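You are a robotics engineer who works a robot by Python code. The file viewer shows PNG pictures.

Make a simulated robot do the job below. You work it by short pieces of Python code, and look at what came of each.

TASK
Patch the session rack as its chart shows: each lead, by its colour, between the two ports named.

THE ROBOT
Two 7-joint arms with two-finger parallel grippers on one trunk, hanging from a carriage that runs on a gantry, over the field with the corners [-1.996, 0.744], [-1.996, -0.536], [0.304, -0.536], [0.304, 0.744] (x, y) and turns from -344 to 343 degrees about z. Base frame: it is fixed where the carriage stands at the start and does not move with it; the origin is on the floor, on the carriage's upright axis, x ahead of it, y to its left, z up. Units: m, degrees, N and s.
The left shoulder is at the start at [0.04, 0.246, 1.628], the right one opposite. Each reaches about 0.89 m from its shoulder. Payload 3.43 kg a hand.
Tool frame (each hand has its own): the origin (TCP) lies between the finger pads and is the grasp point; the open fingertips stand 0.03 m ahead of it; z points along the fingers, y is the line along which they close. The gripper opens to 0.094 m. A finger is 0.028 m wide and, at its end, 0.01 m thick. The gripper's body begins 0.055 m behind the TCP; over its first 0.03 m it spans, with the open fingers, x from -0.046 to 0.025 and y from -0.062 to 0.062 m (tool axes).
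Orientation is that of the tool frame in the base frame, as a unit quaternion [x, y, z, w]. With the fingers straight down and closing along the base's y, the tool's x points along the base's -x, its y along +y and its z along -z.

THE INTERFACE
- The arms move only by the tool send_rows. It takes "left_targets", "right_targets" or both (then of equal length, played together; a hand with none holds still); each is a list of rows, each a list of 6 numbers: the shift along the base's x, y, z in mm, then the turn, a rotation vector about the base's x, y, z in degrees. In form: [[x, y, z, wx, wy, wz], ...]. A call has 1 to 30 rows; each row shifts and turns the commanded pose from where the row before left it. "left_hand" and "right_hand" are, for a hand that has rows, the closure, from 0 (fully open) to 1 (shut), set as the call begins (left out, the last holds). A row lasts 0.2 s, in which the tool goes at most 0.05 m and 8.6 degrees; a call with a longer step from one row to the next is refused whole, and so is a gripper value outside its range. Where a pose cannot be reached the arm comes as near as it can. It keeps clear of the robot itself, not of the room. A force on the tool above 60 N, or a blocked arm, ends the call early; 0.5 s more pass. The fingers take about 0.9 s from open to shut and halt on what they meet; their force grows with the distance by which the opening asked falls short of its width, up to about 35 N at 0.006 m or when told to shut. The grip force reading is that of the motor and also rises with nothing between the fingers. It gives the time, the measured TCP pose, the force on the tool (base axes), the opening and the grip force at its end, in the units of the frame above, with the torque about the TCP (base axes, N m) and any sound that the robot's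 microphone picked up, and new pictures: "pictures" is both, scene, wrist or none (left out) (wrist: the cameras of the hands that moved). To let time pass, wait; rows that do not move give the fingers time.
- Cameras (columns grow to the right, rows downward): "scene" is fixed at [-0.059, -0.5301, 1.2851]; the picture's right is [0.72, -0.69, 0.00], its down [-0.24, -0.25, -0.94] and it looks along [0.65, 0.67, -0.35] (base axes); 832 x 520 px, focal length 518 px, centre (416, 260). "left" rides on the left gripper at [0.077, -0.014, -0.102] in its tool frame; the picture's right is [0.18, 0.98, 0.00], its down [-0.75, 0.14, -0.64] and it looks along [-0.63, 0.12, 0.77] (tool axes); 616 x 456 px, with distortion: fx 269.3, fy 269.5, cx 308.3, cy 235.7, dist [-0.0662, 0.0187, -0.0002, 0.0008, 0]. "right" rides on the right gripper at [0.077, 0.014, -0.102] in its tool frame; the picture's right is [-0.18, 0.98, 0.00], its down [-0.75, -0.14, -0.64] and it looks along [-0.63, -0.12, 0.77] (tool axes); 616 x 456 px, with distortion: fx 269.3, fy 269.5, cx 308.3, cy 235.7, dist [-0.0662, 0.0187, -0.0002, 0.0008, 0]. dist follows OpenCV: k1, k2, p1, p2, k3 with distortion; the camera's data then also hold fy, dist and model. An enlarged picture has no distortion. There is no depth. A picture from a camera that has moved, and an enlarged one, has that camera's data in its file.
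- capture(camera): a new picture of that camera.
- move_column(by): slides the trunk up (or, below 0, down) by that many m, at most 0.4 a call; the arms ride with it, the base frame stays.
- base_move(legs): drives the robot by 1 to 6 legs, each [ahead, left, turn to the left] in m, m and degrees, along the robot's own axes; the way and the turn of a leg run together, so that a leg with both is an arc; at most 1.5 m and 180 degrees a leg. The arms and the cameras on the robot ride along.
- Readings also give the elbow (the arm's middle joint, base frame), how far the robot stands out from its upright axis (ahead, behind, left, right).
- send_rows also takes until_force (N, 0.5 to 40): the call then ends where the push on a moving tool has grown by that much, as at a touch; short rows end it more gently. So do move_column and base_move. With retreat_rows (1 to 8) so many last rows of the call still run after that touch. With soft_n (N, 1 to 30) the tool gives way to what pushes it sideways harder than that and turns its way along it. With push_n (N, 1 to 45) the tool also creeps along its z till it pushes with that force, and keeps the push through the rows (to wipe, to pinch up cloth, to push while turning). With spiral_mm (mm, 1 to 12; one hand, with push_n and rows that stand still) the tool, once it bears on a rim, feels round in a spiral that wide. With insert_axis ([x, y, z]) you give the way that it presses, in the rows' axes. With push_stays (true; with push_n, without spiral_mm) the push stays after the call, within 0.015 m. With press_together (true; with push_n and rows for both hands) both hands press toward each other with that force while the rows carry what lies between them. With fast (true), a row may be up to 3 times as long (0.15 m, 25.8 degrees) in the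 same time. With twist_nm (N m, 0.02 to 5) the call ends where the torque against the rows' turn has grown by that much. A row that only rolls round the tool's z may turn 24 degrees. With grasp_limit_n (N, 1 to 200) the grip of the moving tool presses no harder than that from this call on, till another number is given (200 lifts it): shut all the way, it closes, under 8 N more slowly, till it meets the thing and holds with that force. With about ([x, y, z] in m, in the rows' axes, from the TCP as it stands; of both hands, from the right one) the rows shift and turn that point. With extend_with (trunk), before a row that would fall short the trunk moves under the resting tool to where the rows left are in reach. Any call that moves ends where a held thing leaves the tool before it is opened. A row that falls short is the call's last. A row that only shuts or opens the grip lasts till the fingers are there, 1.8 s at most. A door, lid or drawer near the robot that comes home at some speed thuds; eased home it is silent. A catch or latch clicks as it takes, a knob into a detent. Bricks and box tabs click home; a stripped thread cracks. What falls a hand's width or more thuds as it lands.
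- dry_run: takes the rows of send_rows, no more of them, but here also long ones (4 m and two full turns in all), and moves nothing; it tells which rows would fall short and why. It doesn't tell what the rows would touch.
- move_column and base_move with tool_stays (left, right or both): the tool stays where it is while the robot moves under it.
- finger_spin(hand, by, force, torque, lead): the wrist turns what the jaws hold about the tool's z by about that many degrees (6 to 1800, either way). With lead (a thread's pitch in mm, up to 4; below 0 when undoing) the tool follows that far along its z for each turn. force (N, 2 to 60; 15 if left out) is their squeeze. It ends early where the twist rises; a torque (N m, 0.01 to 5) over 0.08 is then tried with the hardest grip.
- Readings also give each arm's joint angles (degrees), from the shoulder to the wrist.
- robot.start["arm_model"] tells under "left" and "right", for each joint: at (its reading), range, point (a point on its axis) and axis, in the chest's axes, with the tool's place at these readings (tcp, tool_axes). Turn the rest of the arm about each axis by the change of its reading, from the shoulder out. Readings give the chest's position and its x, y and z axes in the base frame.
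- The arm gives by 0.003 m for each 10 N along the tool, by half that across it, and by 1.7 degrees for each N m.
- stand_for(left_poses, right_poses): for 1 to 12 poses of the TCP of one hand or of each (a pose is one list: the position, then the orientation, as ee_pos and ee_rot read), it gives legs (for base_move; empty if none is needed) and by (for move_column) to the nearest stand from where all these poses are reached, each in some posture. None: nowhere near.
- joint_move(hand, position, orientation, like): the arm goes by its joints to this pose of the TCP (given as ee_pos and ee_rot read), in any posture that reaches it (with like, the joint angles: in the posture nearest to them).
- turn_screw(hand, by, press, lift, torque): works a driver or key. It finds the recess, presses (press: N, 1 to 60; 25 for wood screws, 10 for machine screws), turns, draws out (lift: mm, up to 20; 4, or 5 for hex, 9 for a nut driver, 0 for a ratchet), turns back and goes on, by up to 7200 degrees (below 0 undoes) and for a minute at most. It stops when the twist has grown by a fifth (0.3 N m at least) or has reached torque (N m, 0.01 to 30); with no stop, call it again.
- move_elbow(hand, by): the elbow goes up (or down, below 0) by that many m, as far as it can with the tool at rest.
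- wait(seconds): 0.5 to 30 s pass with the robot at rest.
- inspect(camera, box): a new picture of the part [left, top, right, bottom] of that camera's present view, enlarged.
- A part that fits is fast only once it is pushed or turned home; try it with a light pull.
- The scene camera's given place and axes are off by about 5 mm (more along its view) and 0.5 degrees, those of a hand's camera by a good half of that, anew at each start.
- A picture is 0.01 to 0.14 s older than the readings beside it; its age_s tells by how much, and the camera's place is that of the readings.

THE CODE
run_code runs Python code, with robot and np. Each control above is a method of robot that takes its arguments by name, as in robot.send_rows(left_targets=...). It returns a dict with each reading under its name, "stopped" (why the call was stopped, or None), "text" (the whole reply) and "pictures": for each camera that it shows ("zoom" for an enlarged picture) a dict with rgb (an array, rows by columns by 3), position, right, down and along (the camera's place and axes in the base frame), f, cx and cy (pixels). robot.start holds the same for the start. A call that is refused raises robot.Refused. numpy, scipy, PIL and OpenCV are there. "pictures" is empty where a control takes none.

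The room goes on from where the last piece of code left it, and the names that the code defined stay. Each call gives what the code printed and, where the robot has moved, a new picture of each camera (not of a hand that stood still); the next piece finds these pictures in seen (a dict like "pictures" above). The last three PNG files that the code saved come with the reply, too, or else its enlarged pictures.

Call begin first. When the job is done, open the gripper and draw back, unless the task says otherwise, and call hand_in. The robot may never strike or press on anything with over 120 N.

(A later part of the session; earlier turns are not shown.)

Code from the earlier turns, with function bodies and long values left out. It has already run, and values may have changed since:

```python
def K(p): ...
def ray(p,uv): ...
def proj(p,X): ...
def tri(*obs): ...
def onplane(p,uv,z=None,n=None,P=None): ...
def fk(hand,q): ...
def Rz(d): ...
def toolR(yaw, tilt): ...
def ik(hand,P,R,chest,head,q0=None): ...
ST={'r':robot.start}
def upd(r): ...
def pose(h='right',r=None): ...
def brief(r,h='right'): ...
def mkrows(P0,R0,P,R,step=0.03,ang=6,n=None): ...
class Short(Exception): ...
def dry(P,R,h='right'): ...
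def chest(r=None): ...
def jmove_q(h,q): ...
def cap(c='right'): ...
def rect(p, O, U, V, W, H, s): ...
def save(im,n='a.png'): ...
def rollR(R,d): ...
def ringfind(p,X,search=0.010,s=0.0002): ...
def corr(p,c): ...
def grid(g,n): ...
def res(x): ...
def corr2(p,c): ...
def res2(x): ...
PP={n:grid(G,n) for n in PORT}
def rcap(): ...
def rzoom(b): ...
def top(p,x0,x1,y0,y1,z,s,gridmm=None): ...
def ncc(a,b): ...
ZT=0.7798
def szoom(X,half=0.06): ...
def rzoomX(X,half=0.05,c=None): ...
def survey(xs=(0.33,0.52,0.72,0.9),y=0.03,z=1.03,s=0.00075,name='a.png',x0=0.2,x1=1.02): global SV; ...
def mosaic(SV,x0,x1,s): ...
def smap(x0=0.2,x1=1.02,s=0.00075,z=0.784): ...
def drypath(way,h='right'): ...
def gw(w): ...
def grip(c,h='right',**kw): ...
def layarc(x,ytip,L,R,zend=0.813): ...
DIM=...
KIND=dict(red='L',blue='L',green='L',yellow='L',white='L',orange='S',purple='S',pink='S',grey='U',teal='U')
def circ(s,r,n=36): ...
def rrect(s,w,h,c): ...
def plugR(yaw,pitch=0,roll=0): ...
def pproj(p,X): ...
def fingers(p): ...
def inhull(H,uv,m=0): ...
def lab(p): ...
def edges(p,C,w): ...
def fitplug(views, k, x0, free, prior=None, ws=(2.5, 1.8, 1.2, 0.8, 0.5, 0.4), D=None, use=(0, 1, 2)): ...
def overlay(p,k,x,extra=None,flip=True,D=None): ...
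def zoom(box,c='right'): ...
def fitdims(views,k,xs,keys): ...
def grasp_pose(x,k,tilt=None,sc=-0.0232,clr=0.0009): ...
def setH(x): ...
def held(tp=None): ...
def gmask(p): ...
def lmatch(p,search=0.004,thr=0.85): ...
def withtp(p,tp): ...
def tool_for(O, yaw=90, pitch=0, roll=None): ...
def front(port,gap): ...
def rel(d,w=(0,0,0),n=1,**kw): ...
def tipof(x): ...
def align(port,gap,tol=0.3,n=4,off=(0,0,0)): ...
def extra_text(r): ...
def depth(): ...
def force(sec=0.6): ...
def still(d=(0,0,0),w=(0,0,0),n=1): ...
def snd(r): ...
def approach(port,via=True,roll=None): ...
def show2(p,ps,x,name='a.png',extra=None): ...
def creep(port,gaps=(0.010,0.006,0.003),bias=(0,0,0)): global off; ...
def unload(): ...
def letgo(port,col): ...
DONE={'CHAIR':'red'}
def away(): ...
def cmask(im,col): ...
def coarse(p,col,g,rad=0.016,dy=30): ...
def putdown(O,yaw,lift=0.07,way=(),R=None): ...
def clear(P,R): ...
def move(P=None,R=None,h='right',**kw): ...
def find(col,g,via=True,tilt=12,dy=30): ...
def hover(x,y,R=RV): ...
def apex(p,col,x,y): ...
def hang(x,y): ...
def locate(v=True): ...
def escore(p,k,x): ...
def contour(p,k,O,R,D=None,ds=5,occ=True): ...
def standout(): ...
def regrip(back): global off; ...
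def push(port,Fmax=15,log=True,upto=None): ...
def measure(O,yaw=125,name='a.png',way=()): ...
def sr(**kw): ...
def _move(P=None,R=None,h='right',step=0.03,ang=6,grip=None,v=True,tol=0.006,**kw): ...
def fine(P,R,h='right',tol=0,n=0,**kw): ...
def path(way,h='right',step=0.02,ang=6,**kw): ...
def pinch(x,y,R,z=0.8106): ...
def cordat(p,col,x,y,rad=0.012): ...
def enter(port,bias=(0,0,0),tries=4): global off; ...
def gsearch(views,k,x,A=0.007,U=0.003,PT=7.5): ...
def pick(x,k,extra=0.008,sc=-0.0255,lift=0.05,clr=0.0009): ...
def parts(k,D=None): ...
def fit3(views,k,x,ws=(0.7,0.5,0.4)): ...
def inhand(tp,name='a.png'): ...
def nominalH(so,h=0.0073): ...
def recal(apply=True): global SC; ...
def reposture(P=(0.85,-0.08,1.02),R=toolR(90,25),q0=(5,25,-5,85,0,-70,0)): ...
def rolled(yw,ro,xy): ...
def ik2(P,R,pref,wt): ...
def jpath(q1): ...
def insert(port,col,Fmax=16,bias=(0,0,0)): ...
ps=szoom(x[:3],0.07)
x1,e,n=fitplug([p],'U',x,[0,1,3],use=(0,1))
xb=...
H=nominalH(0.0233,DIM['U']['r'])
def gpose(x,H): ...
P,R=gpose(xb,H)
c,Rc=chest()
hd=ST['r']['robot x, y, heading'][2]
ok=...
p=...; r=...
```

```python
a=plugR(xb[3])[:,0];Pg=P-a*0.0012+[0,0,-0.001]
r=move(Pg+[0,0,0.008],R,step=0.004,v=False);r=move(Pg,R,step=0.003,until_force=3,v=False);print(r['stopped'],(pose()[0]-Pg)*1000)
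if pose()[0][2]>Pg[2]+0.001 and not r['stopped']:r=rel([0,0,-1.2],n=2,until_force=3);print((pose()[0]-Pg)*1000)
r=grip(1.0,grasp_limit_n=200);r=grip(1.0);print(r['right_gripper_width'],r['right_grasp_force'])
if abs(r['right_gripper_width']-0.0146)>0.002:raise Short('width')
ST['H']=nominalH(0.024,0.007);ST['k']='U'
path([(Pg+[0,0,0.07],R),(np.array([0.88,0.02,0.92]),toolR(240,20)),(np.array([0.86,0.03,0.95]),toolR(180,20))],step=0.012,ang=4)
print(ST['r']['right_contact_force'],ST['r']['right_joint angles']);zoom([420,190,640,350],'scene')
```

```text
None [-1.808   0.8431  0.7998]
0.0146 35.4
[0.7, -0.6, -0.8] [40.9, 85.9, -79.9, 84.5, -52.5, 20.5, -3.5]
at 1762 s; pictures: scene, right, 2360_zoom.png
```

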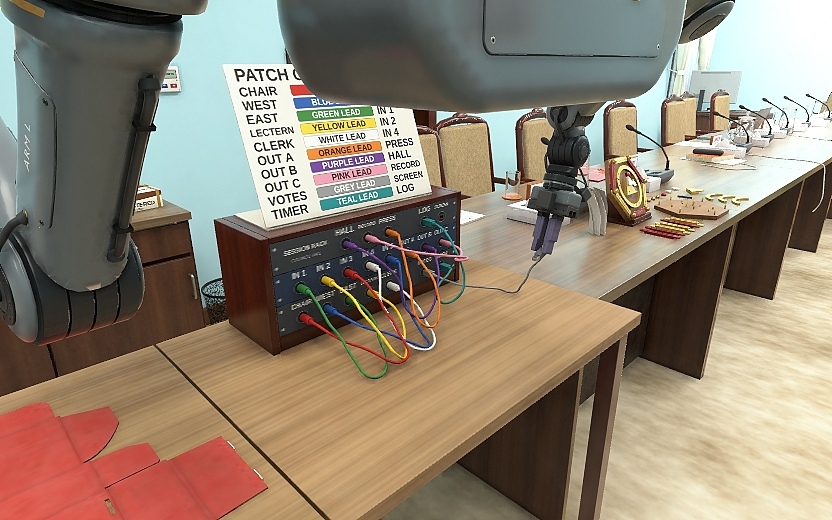

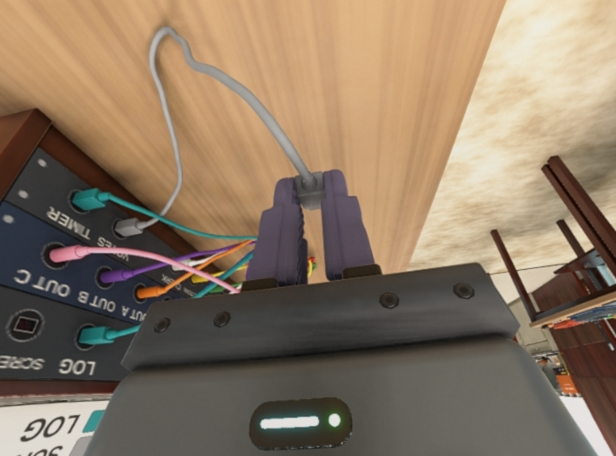

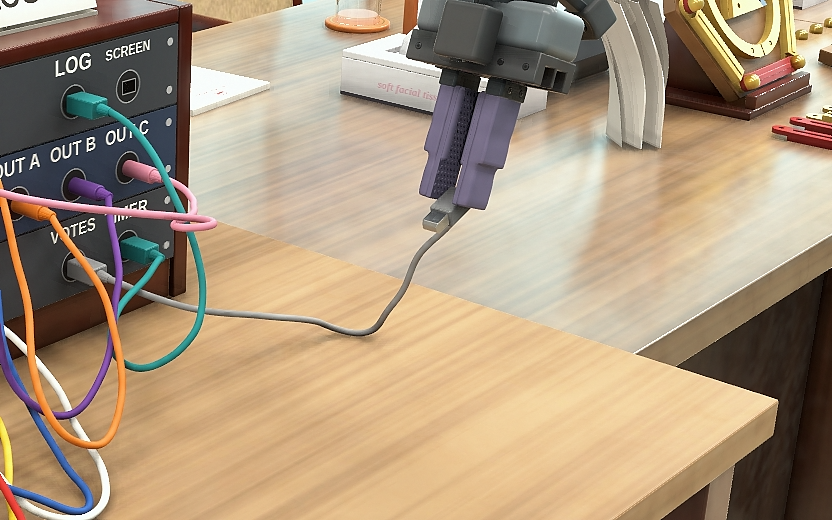

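```python
r=upd(robot.move_column(by=0.06,tool_stays='right'));ST['C']=pose();print(r['stopped'],chest()[0],r['right_joint angles'])
way=[tool_for([0.84,0.09,0.96],145,-10),tool_for([0.82,0.16,0.97],120)]
if drypath(way+[tool_for(front('SCREEN',0.045),roll=0),tool_for(front('SCREEN',-0.013),roll=0)]):
    x=measure([0.82,0.16,0.97],yaw=120,way=way[:1]);print(ST['r']['right_joint angles'],ST['r']['right_contact_force'])
```

```text
None [ 0.2975 -0.2503  1.4798] [40.6, 79.1, -86.5, 76.3, -45.7, 21.7, -4.1]
5 every row is in reach
loc [10, 43, 30] [-1.01  0.14 -0.17] [ 0.14  0.09 -0.05] 0.06
inhand score 20.2 0.02 H [23.1 -0.3  7.8] [-0.3 -0.1 -0. ]
[27.1, 85.0, -79.0, 88.2, -2.9, 16.7, 63.7] [-0.3, -1.0, 0.2]
at 1767 s; pictures: scene, right, left, a.png
```

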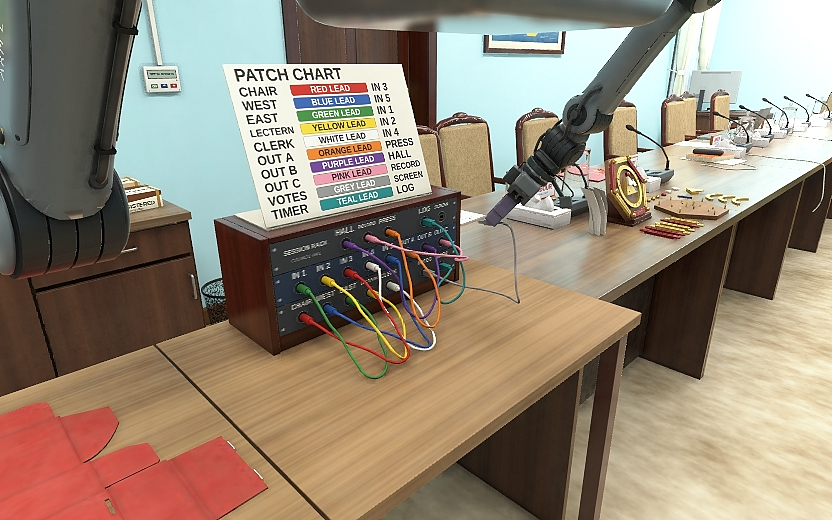

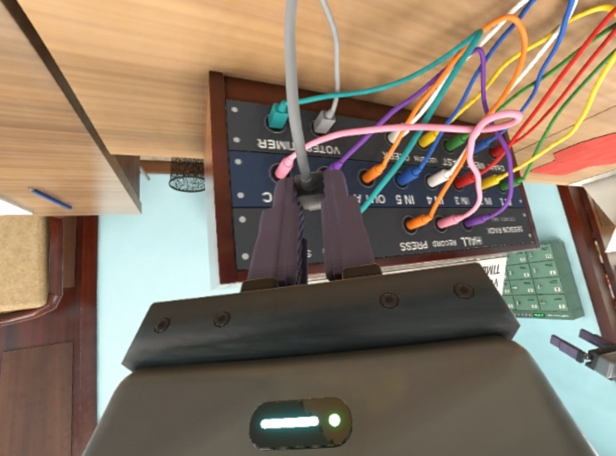

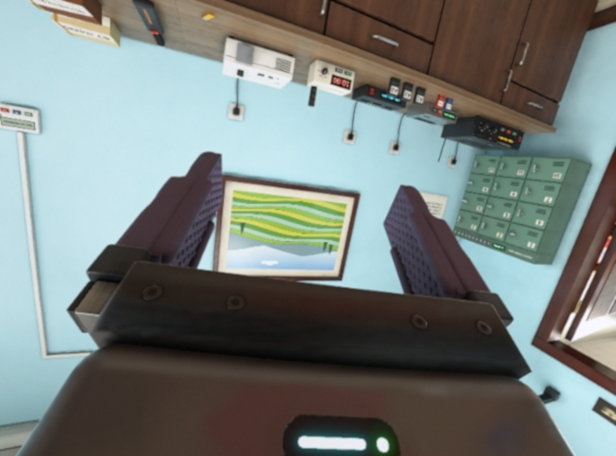

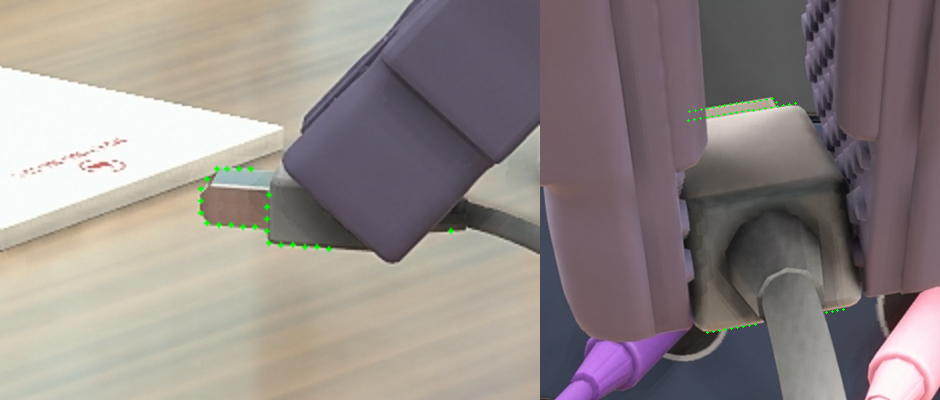

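```python
p,ps,tp,x=approach('SCREEN',roll=0);show2(p,ps,x,'b.png',[PP['SCREEN']]);print(ST['r']['right_contact_force'],x)
```

```text
loc [1, 20, 9] [-0.06  0.63 -1.01] [-0.06  0.01 -0.13] 0.05
[-0.5, -0.6, 0.5] [ 0.7993  0.245   0.9653 90.0347 -0.3467  0.1016]
at 1770 s; pictures: scene, right, b.png
```

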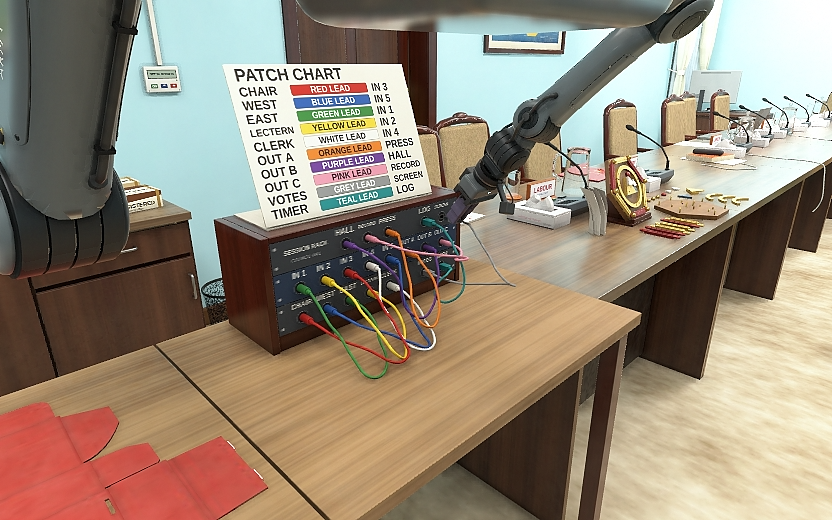

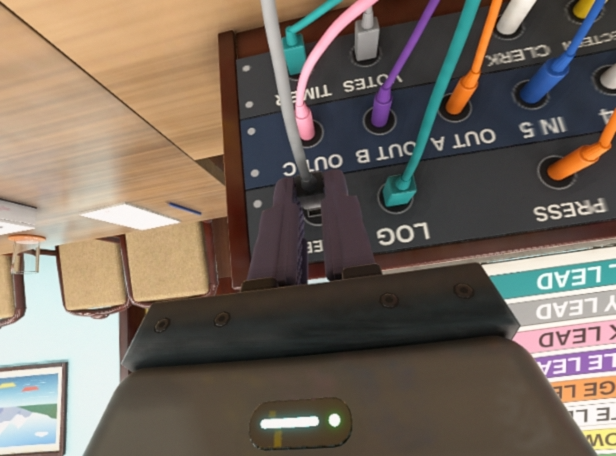

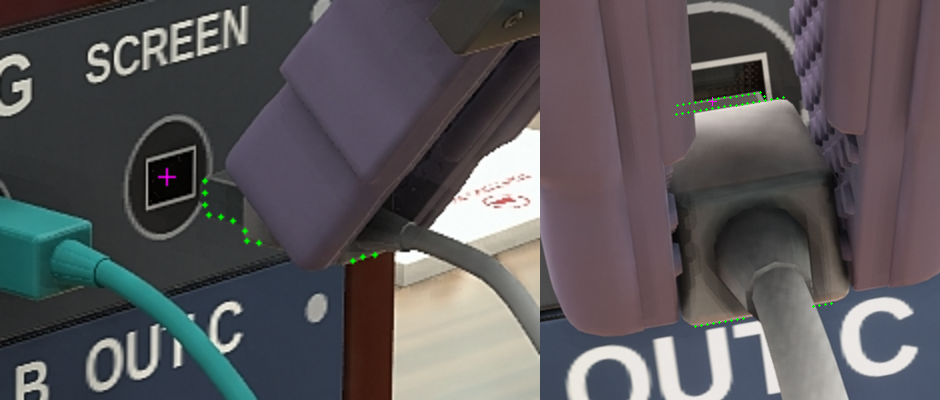

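```python
print(insert('SCREEN','grey',bias=(0.35,0,0)))
```

```text
pre [0.32 2.26 0.18] [90.  -0.3  0.1]
entry [ 0.1  1.8 -0.2] [0.5 0.2 0.3]
entry [ 0.2  2.6 -0.2] [-0.4 -2.4  0.7]
(5.0, 0, -3, 0) (6.5, -1, -6, 1) (6.9, -1, -8, 1) (7.3, 0, -8, 1) (8.8, 0, -12, 2) (9.1, 0, -12, 1) (11.3, 0, -8, -1, 'heard: snap') (11.9, -1, -9, -3) (12.2, 0, -12, 1)
grey SCREEN seat mm [ 0.4 -0.2 -0.3] [90.4 -0.8]
True
at 1791 s; pictures: scene, right, c.png
```

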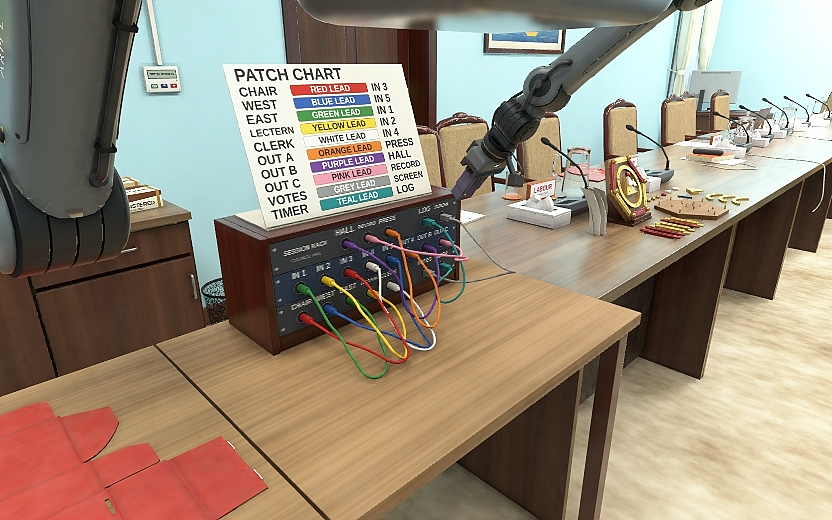

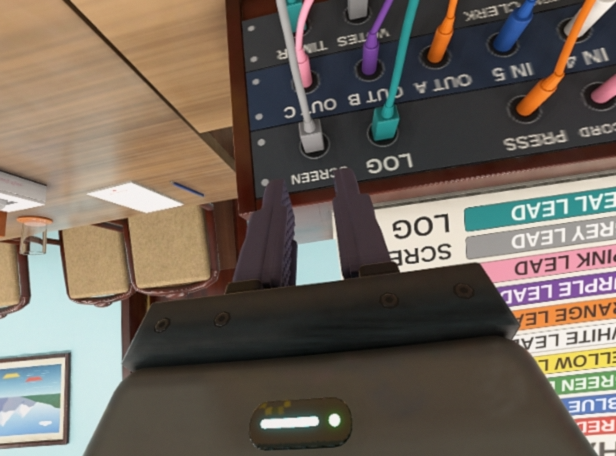

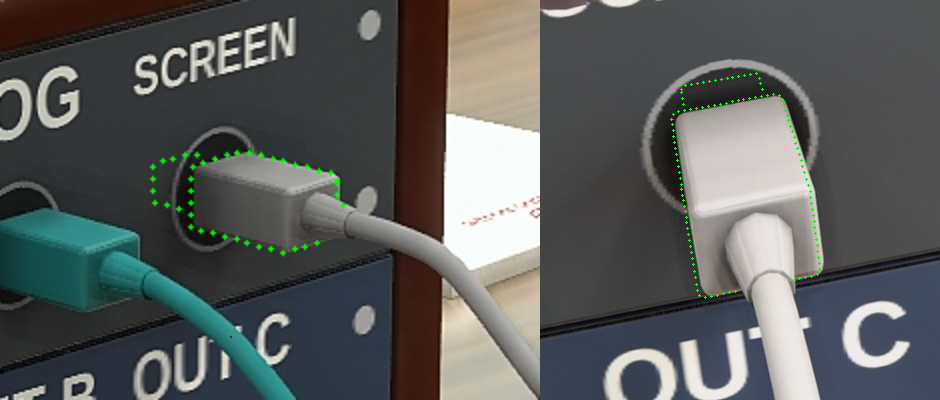

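```python
P,R=pose();move([0.82,0.13,1.10],R,v=False);move([0.90,0.0,1.12],toolR(90,25),v=False);r=grip(0.0)
r=robot.wait(seconds=5);print(r['text'][-300:])
for port,col in DONE.items():
    k=KIND[col];x=np.r_[PP[port],90,0,0];ps=szoom(PP[port]+[0,-0.015,0],0.07)
    y,e,n=fitplug([ps],k,x,[1],use=(0,1));print(port,col,'dy mm',round((y[1]-x[1])*1000,1),round(e,2),n)
def z(b,n):save(robot.inspect(camera='scene',box=b)['pictures']['zoom']['rgb'],n)
z([200,55,520,255],'a.png');z([270,225,430,345],'b.png');z([340,195,500,315],'c.png')
```

```text
2.2, 92.0]
right_elbow: [0.8583, -0.2762, 1.5962]
trunk travel left (down, up): [-0.635, 0.146]
robot x, y, heading: [0.3004, -0.2512, 88.5]
stands out: [0.734, 0.094, 0.463, 0.66]
chest position: [0.2971, -0.2499, 1.4833]
chest axes: [[0.0262, 0.9997, 0.0], [-0.9997, 0.0262, 0.0], [0.0, 0.0, 1.0]]
CHAIR red dy mm 0.5 0.17 103
CLERK white dy mm 0.3 0.0 93
LECTERN yellow dy mm 0.6 0.18 94
IN4 white dy mm 0.5 0.0 96
EAST green dy mm 0.5 0.0 97
WEST blue dy mm 0.6 0.0 100
IN5 blue dy mm 0.3 0.0 95
IN2 yellow dy mm 0.6 0.17 100
IN3 red dy mm 0.3 0.17 98
IN1 green dy mm 1.0 0.0 102
TIMER teal dy mm -0.4 0.2 92
VOTES grey dy mm -0.6 0.14 97
HALL purple dy mm 0.2 0.17 90
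OUTB purple dy mm 0.2 0.0 83
LOG teal dy mm -0.6 0.01 97
OUTC pink dy mm 0.2 0.0 81
OUTA orange dy mm 0.4 0.01 84
PRESS orange dy mm 0.1 0.18 86
RECORD pink dy mm 0.3 0.0 87
SCREEN grey dy mm -0.9 0.0 95
at 1799 s; pictures: scene, right, a.png, b.png, c.png
```

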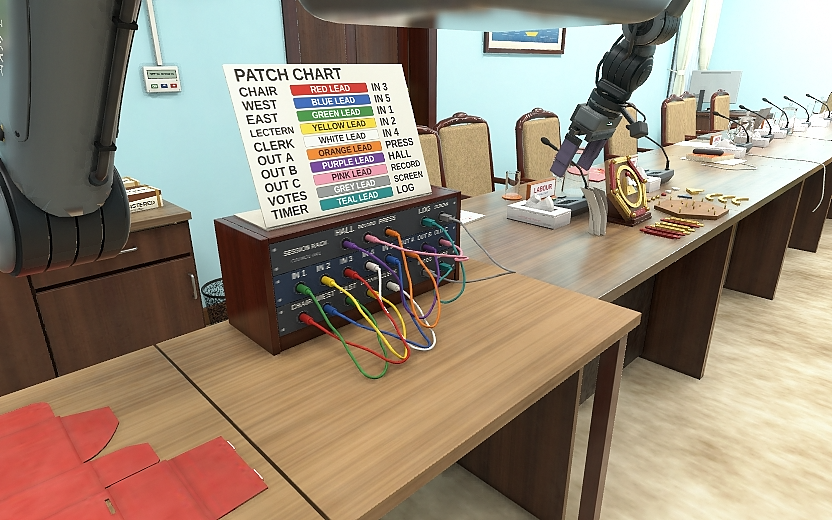

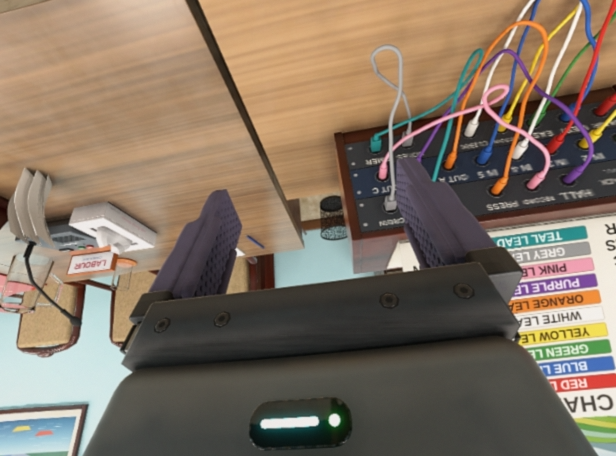

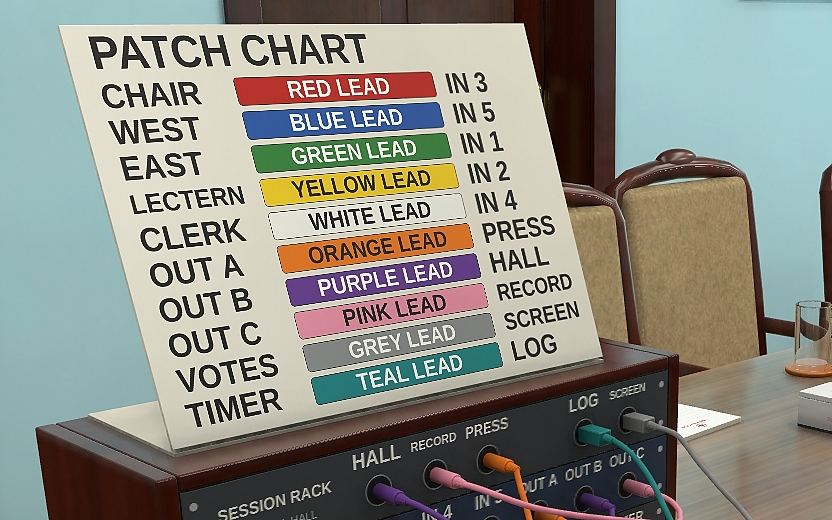

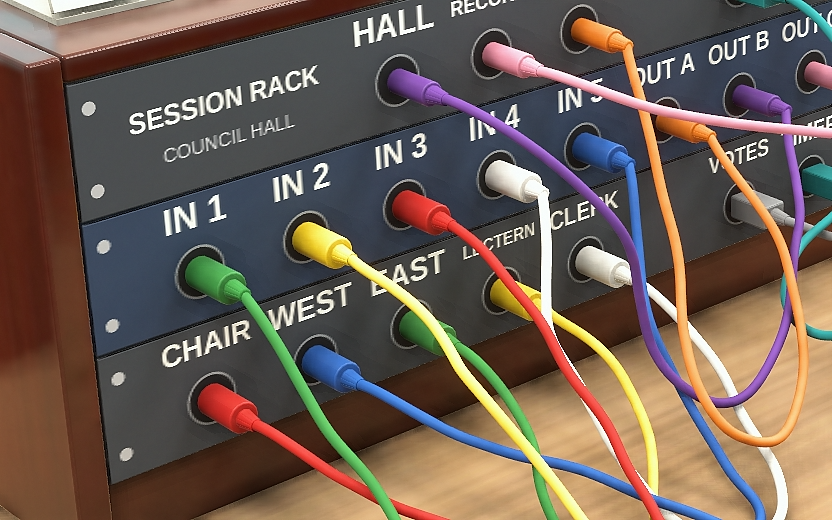

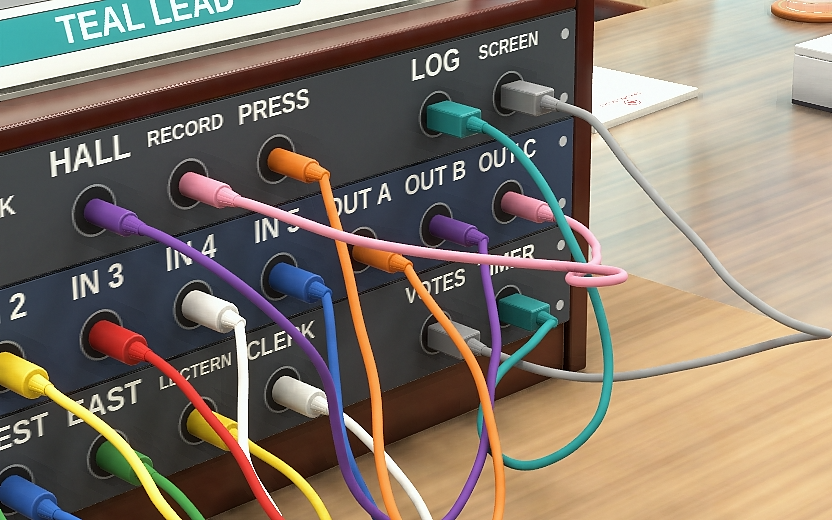

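Request:
hand_in()

```text
Handed in.
```

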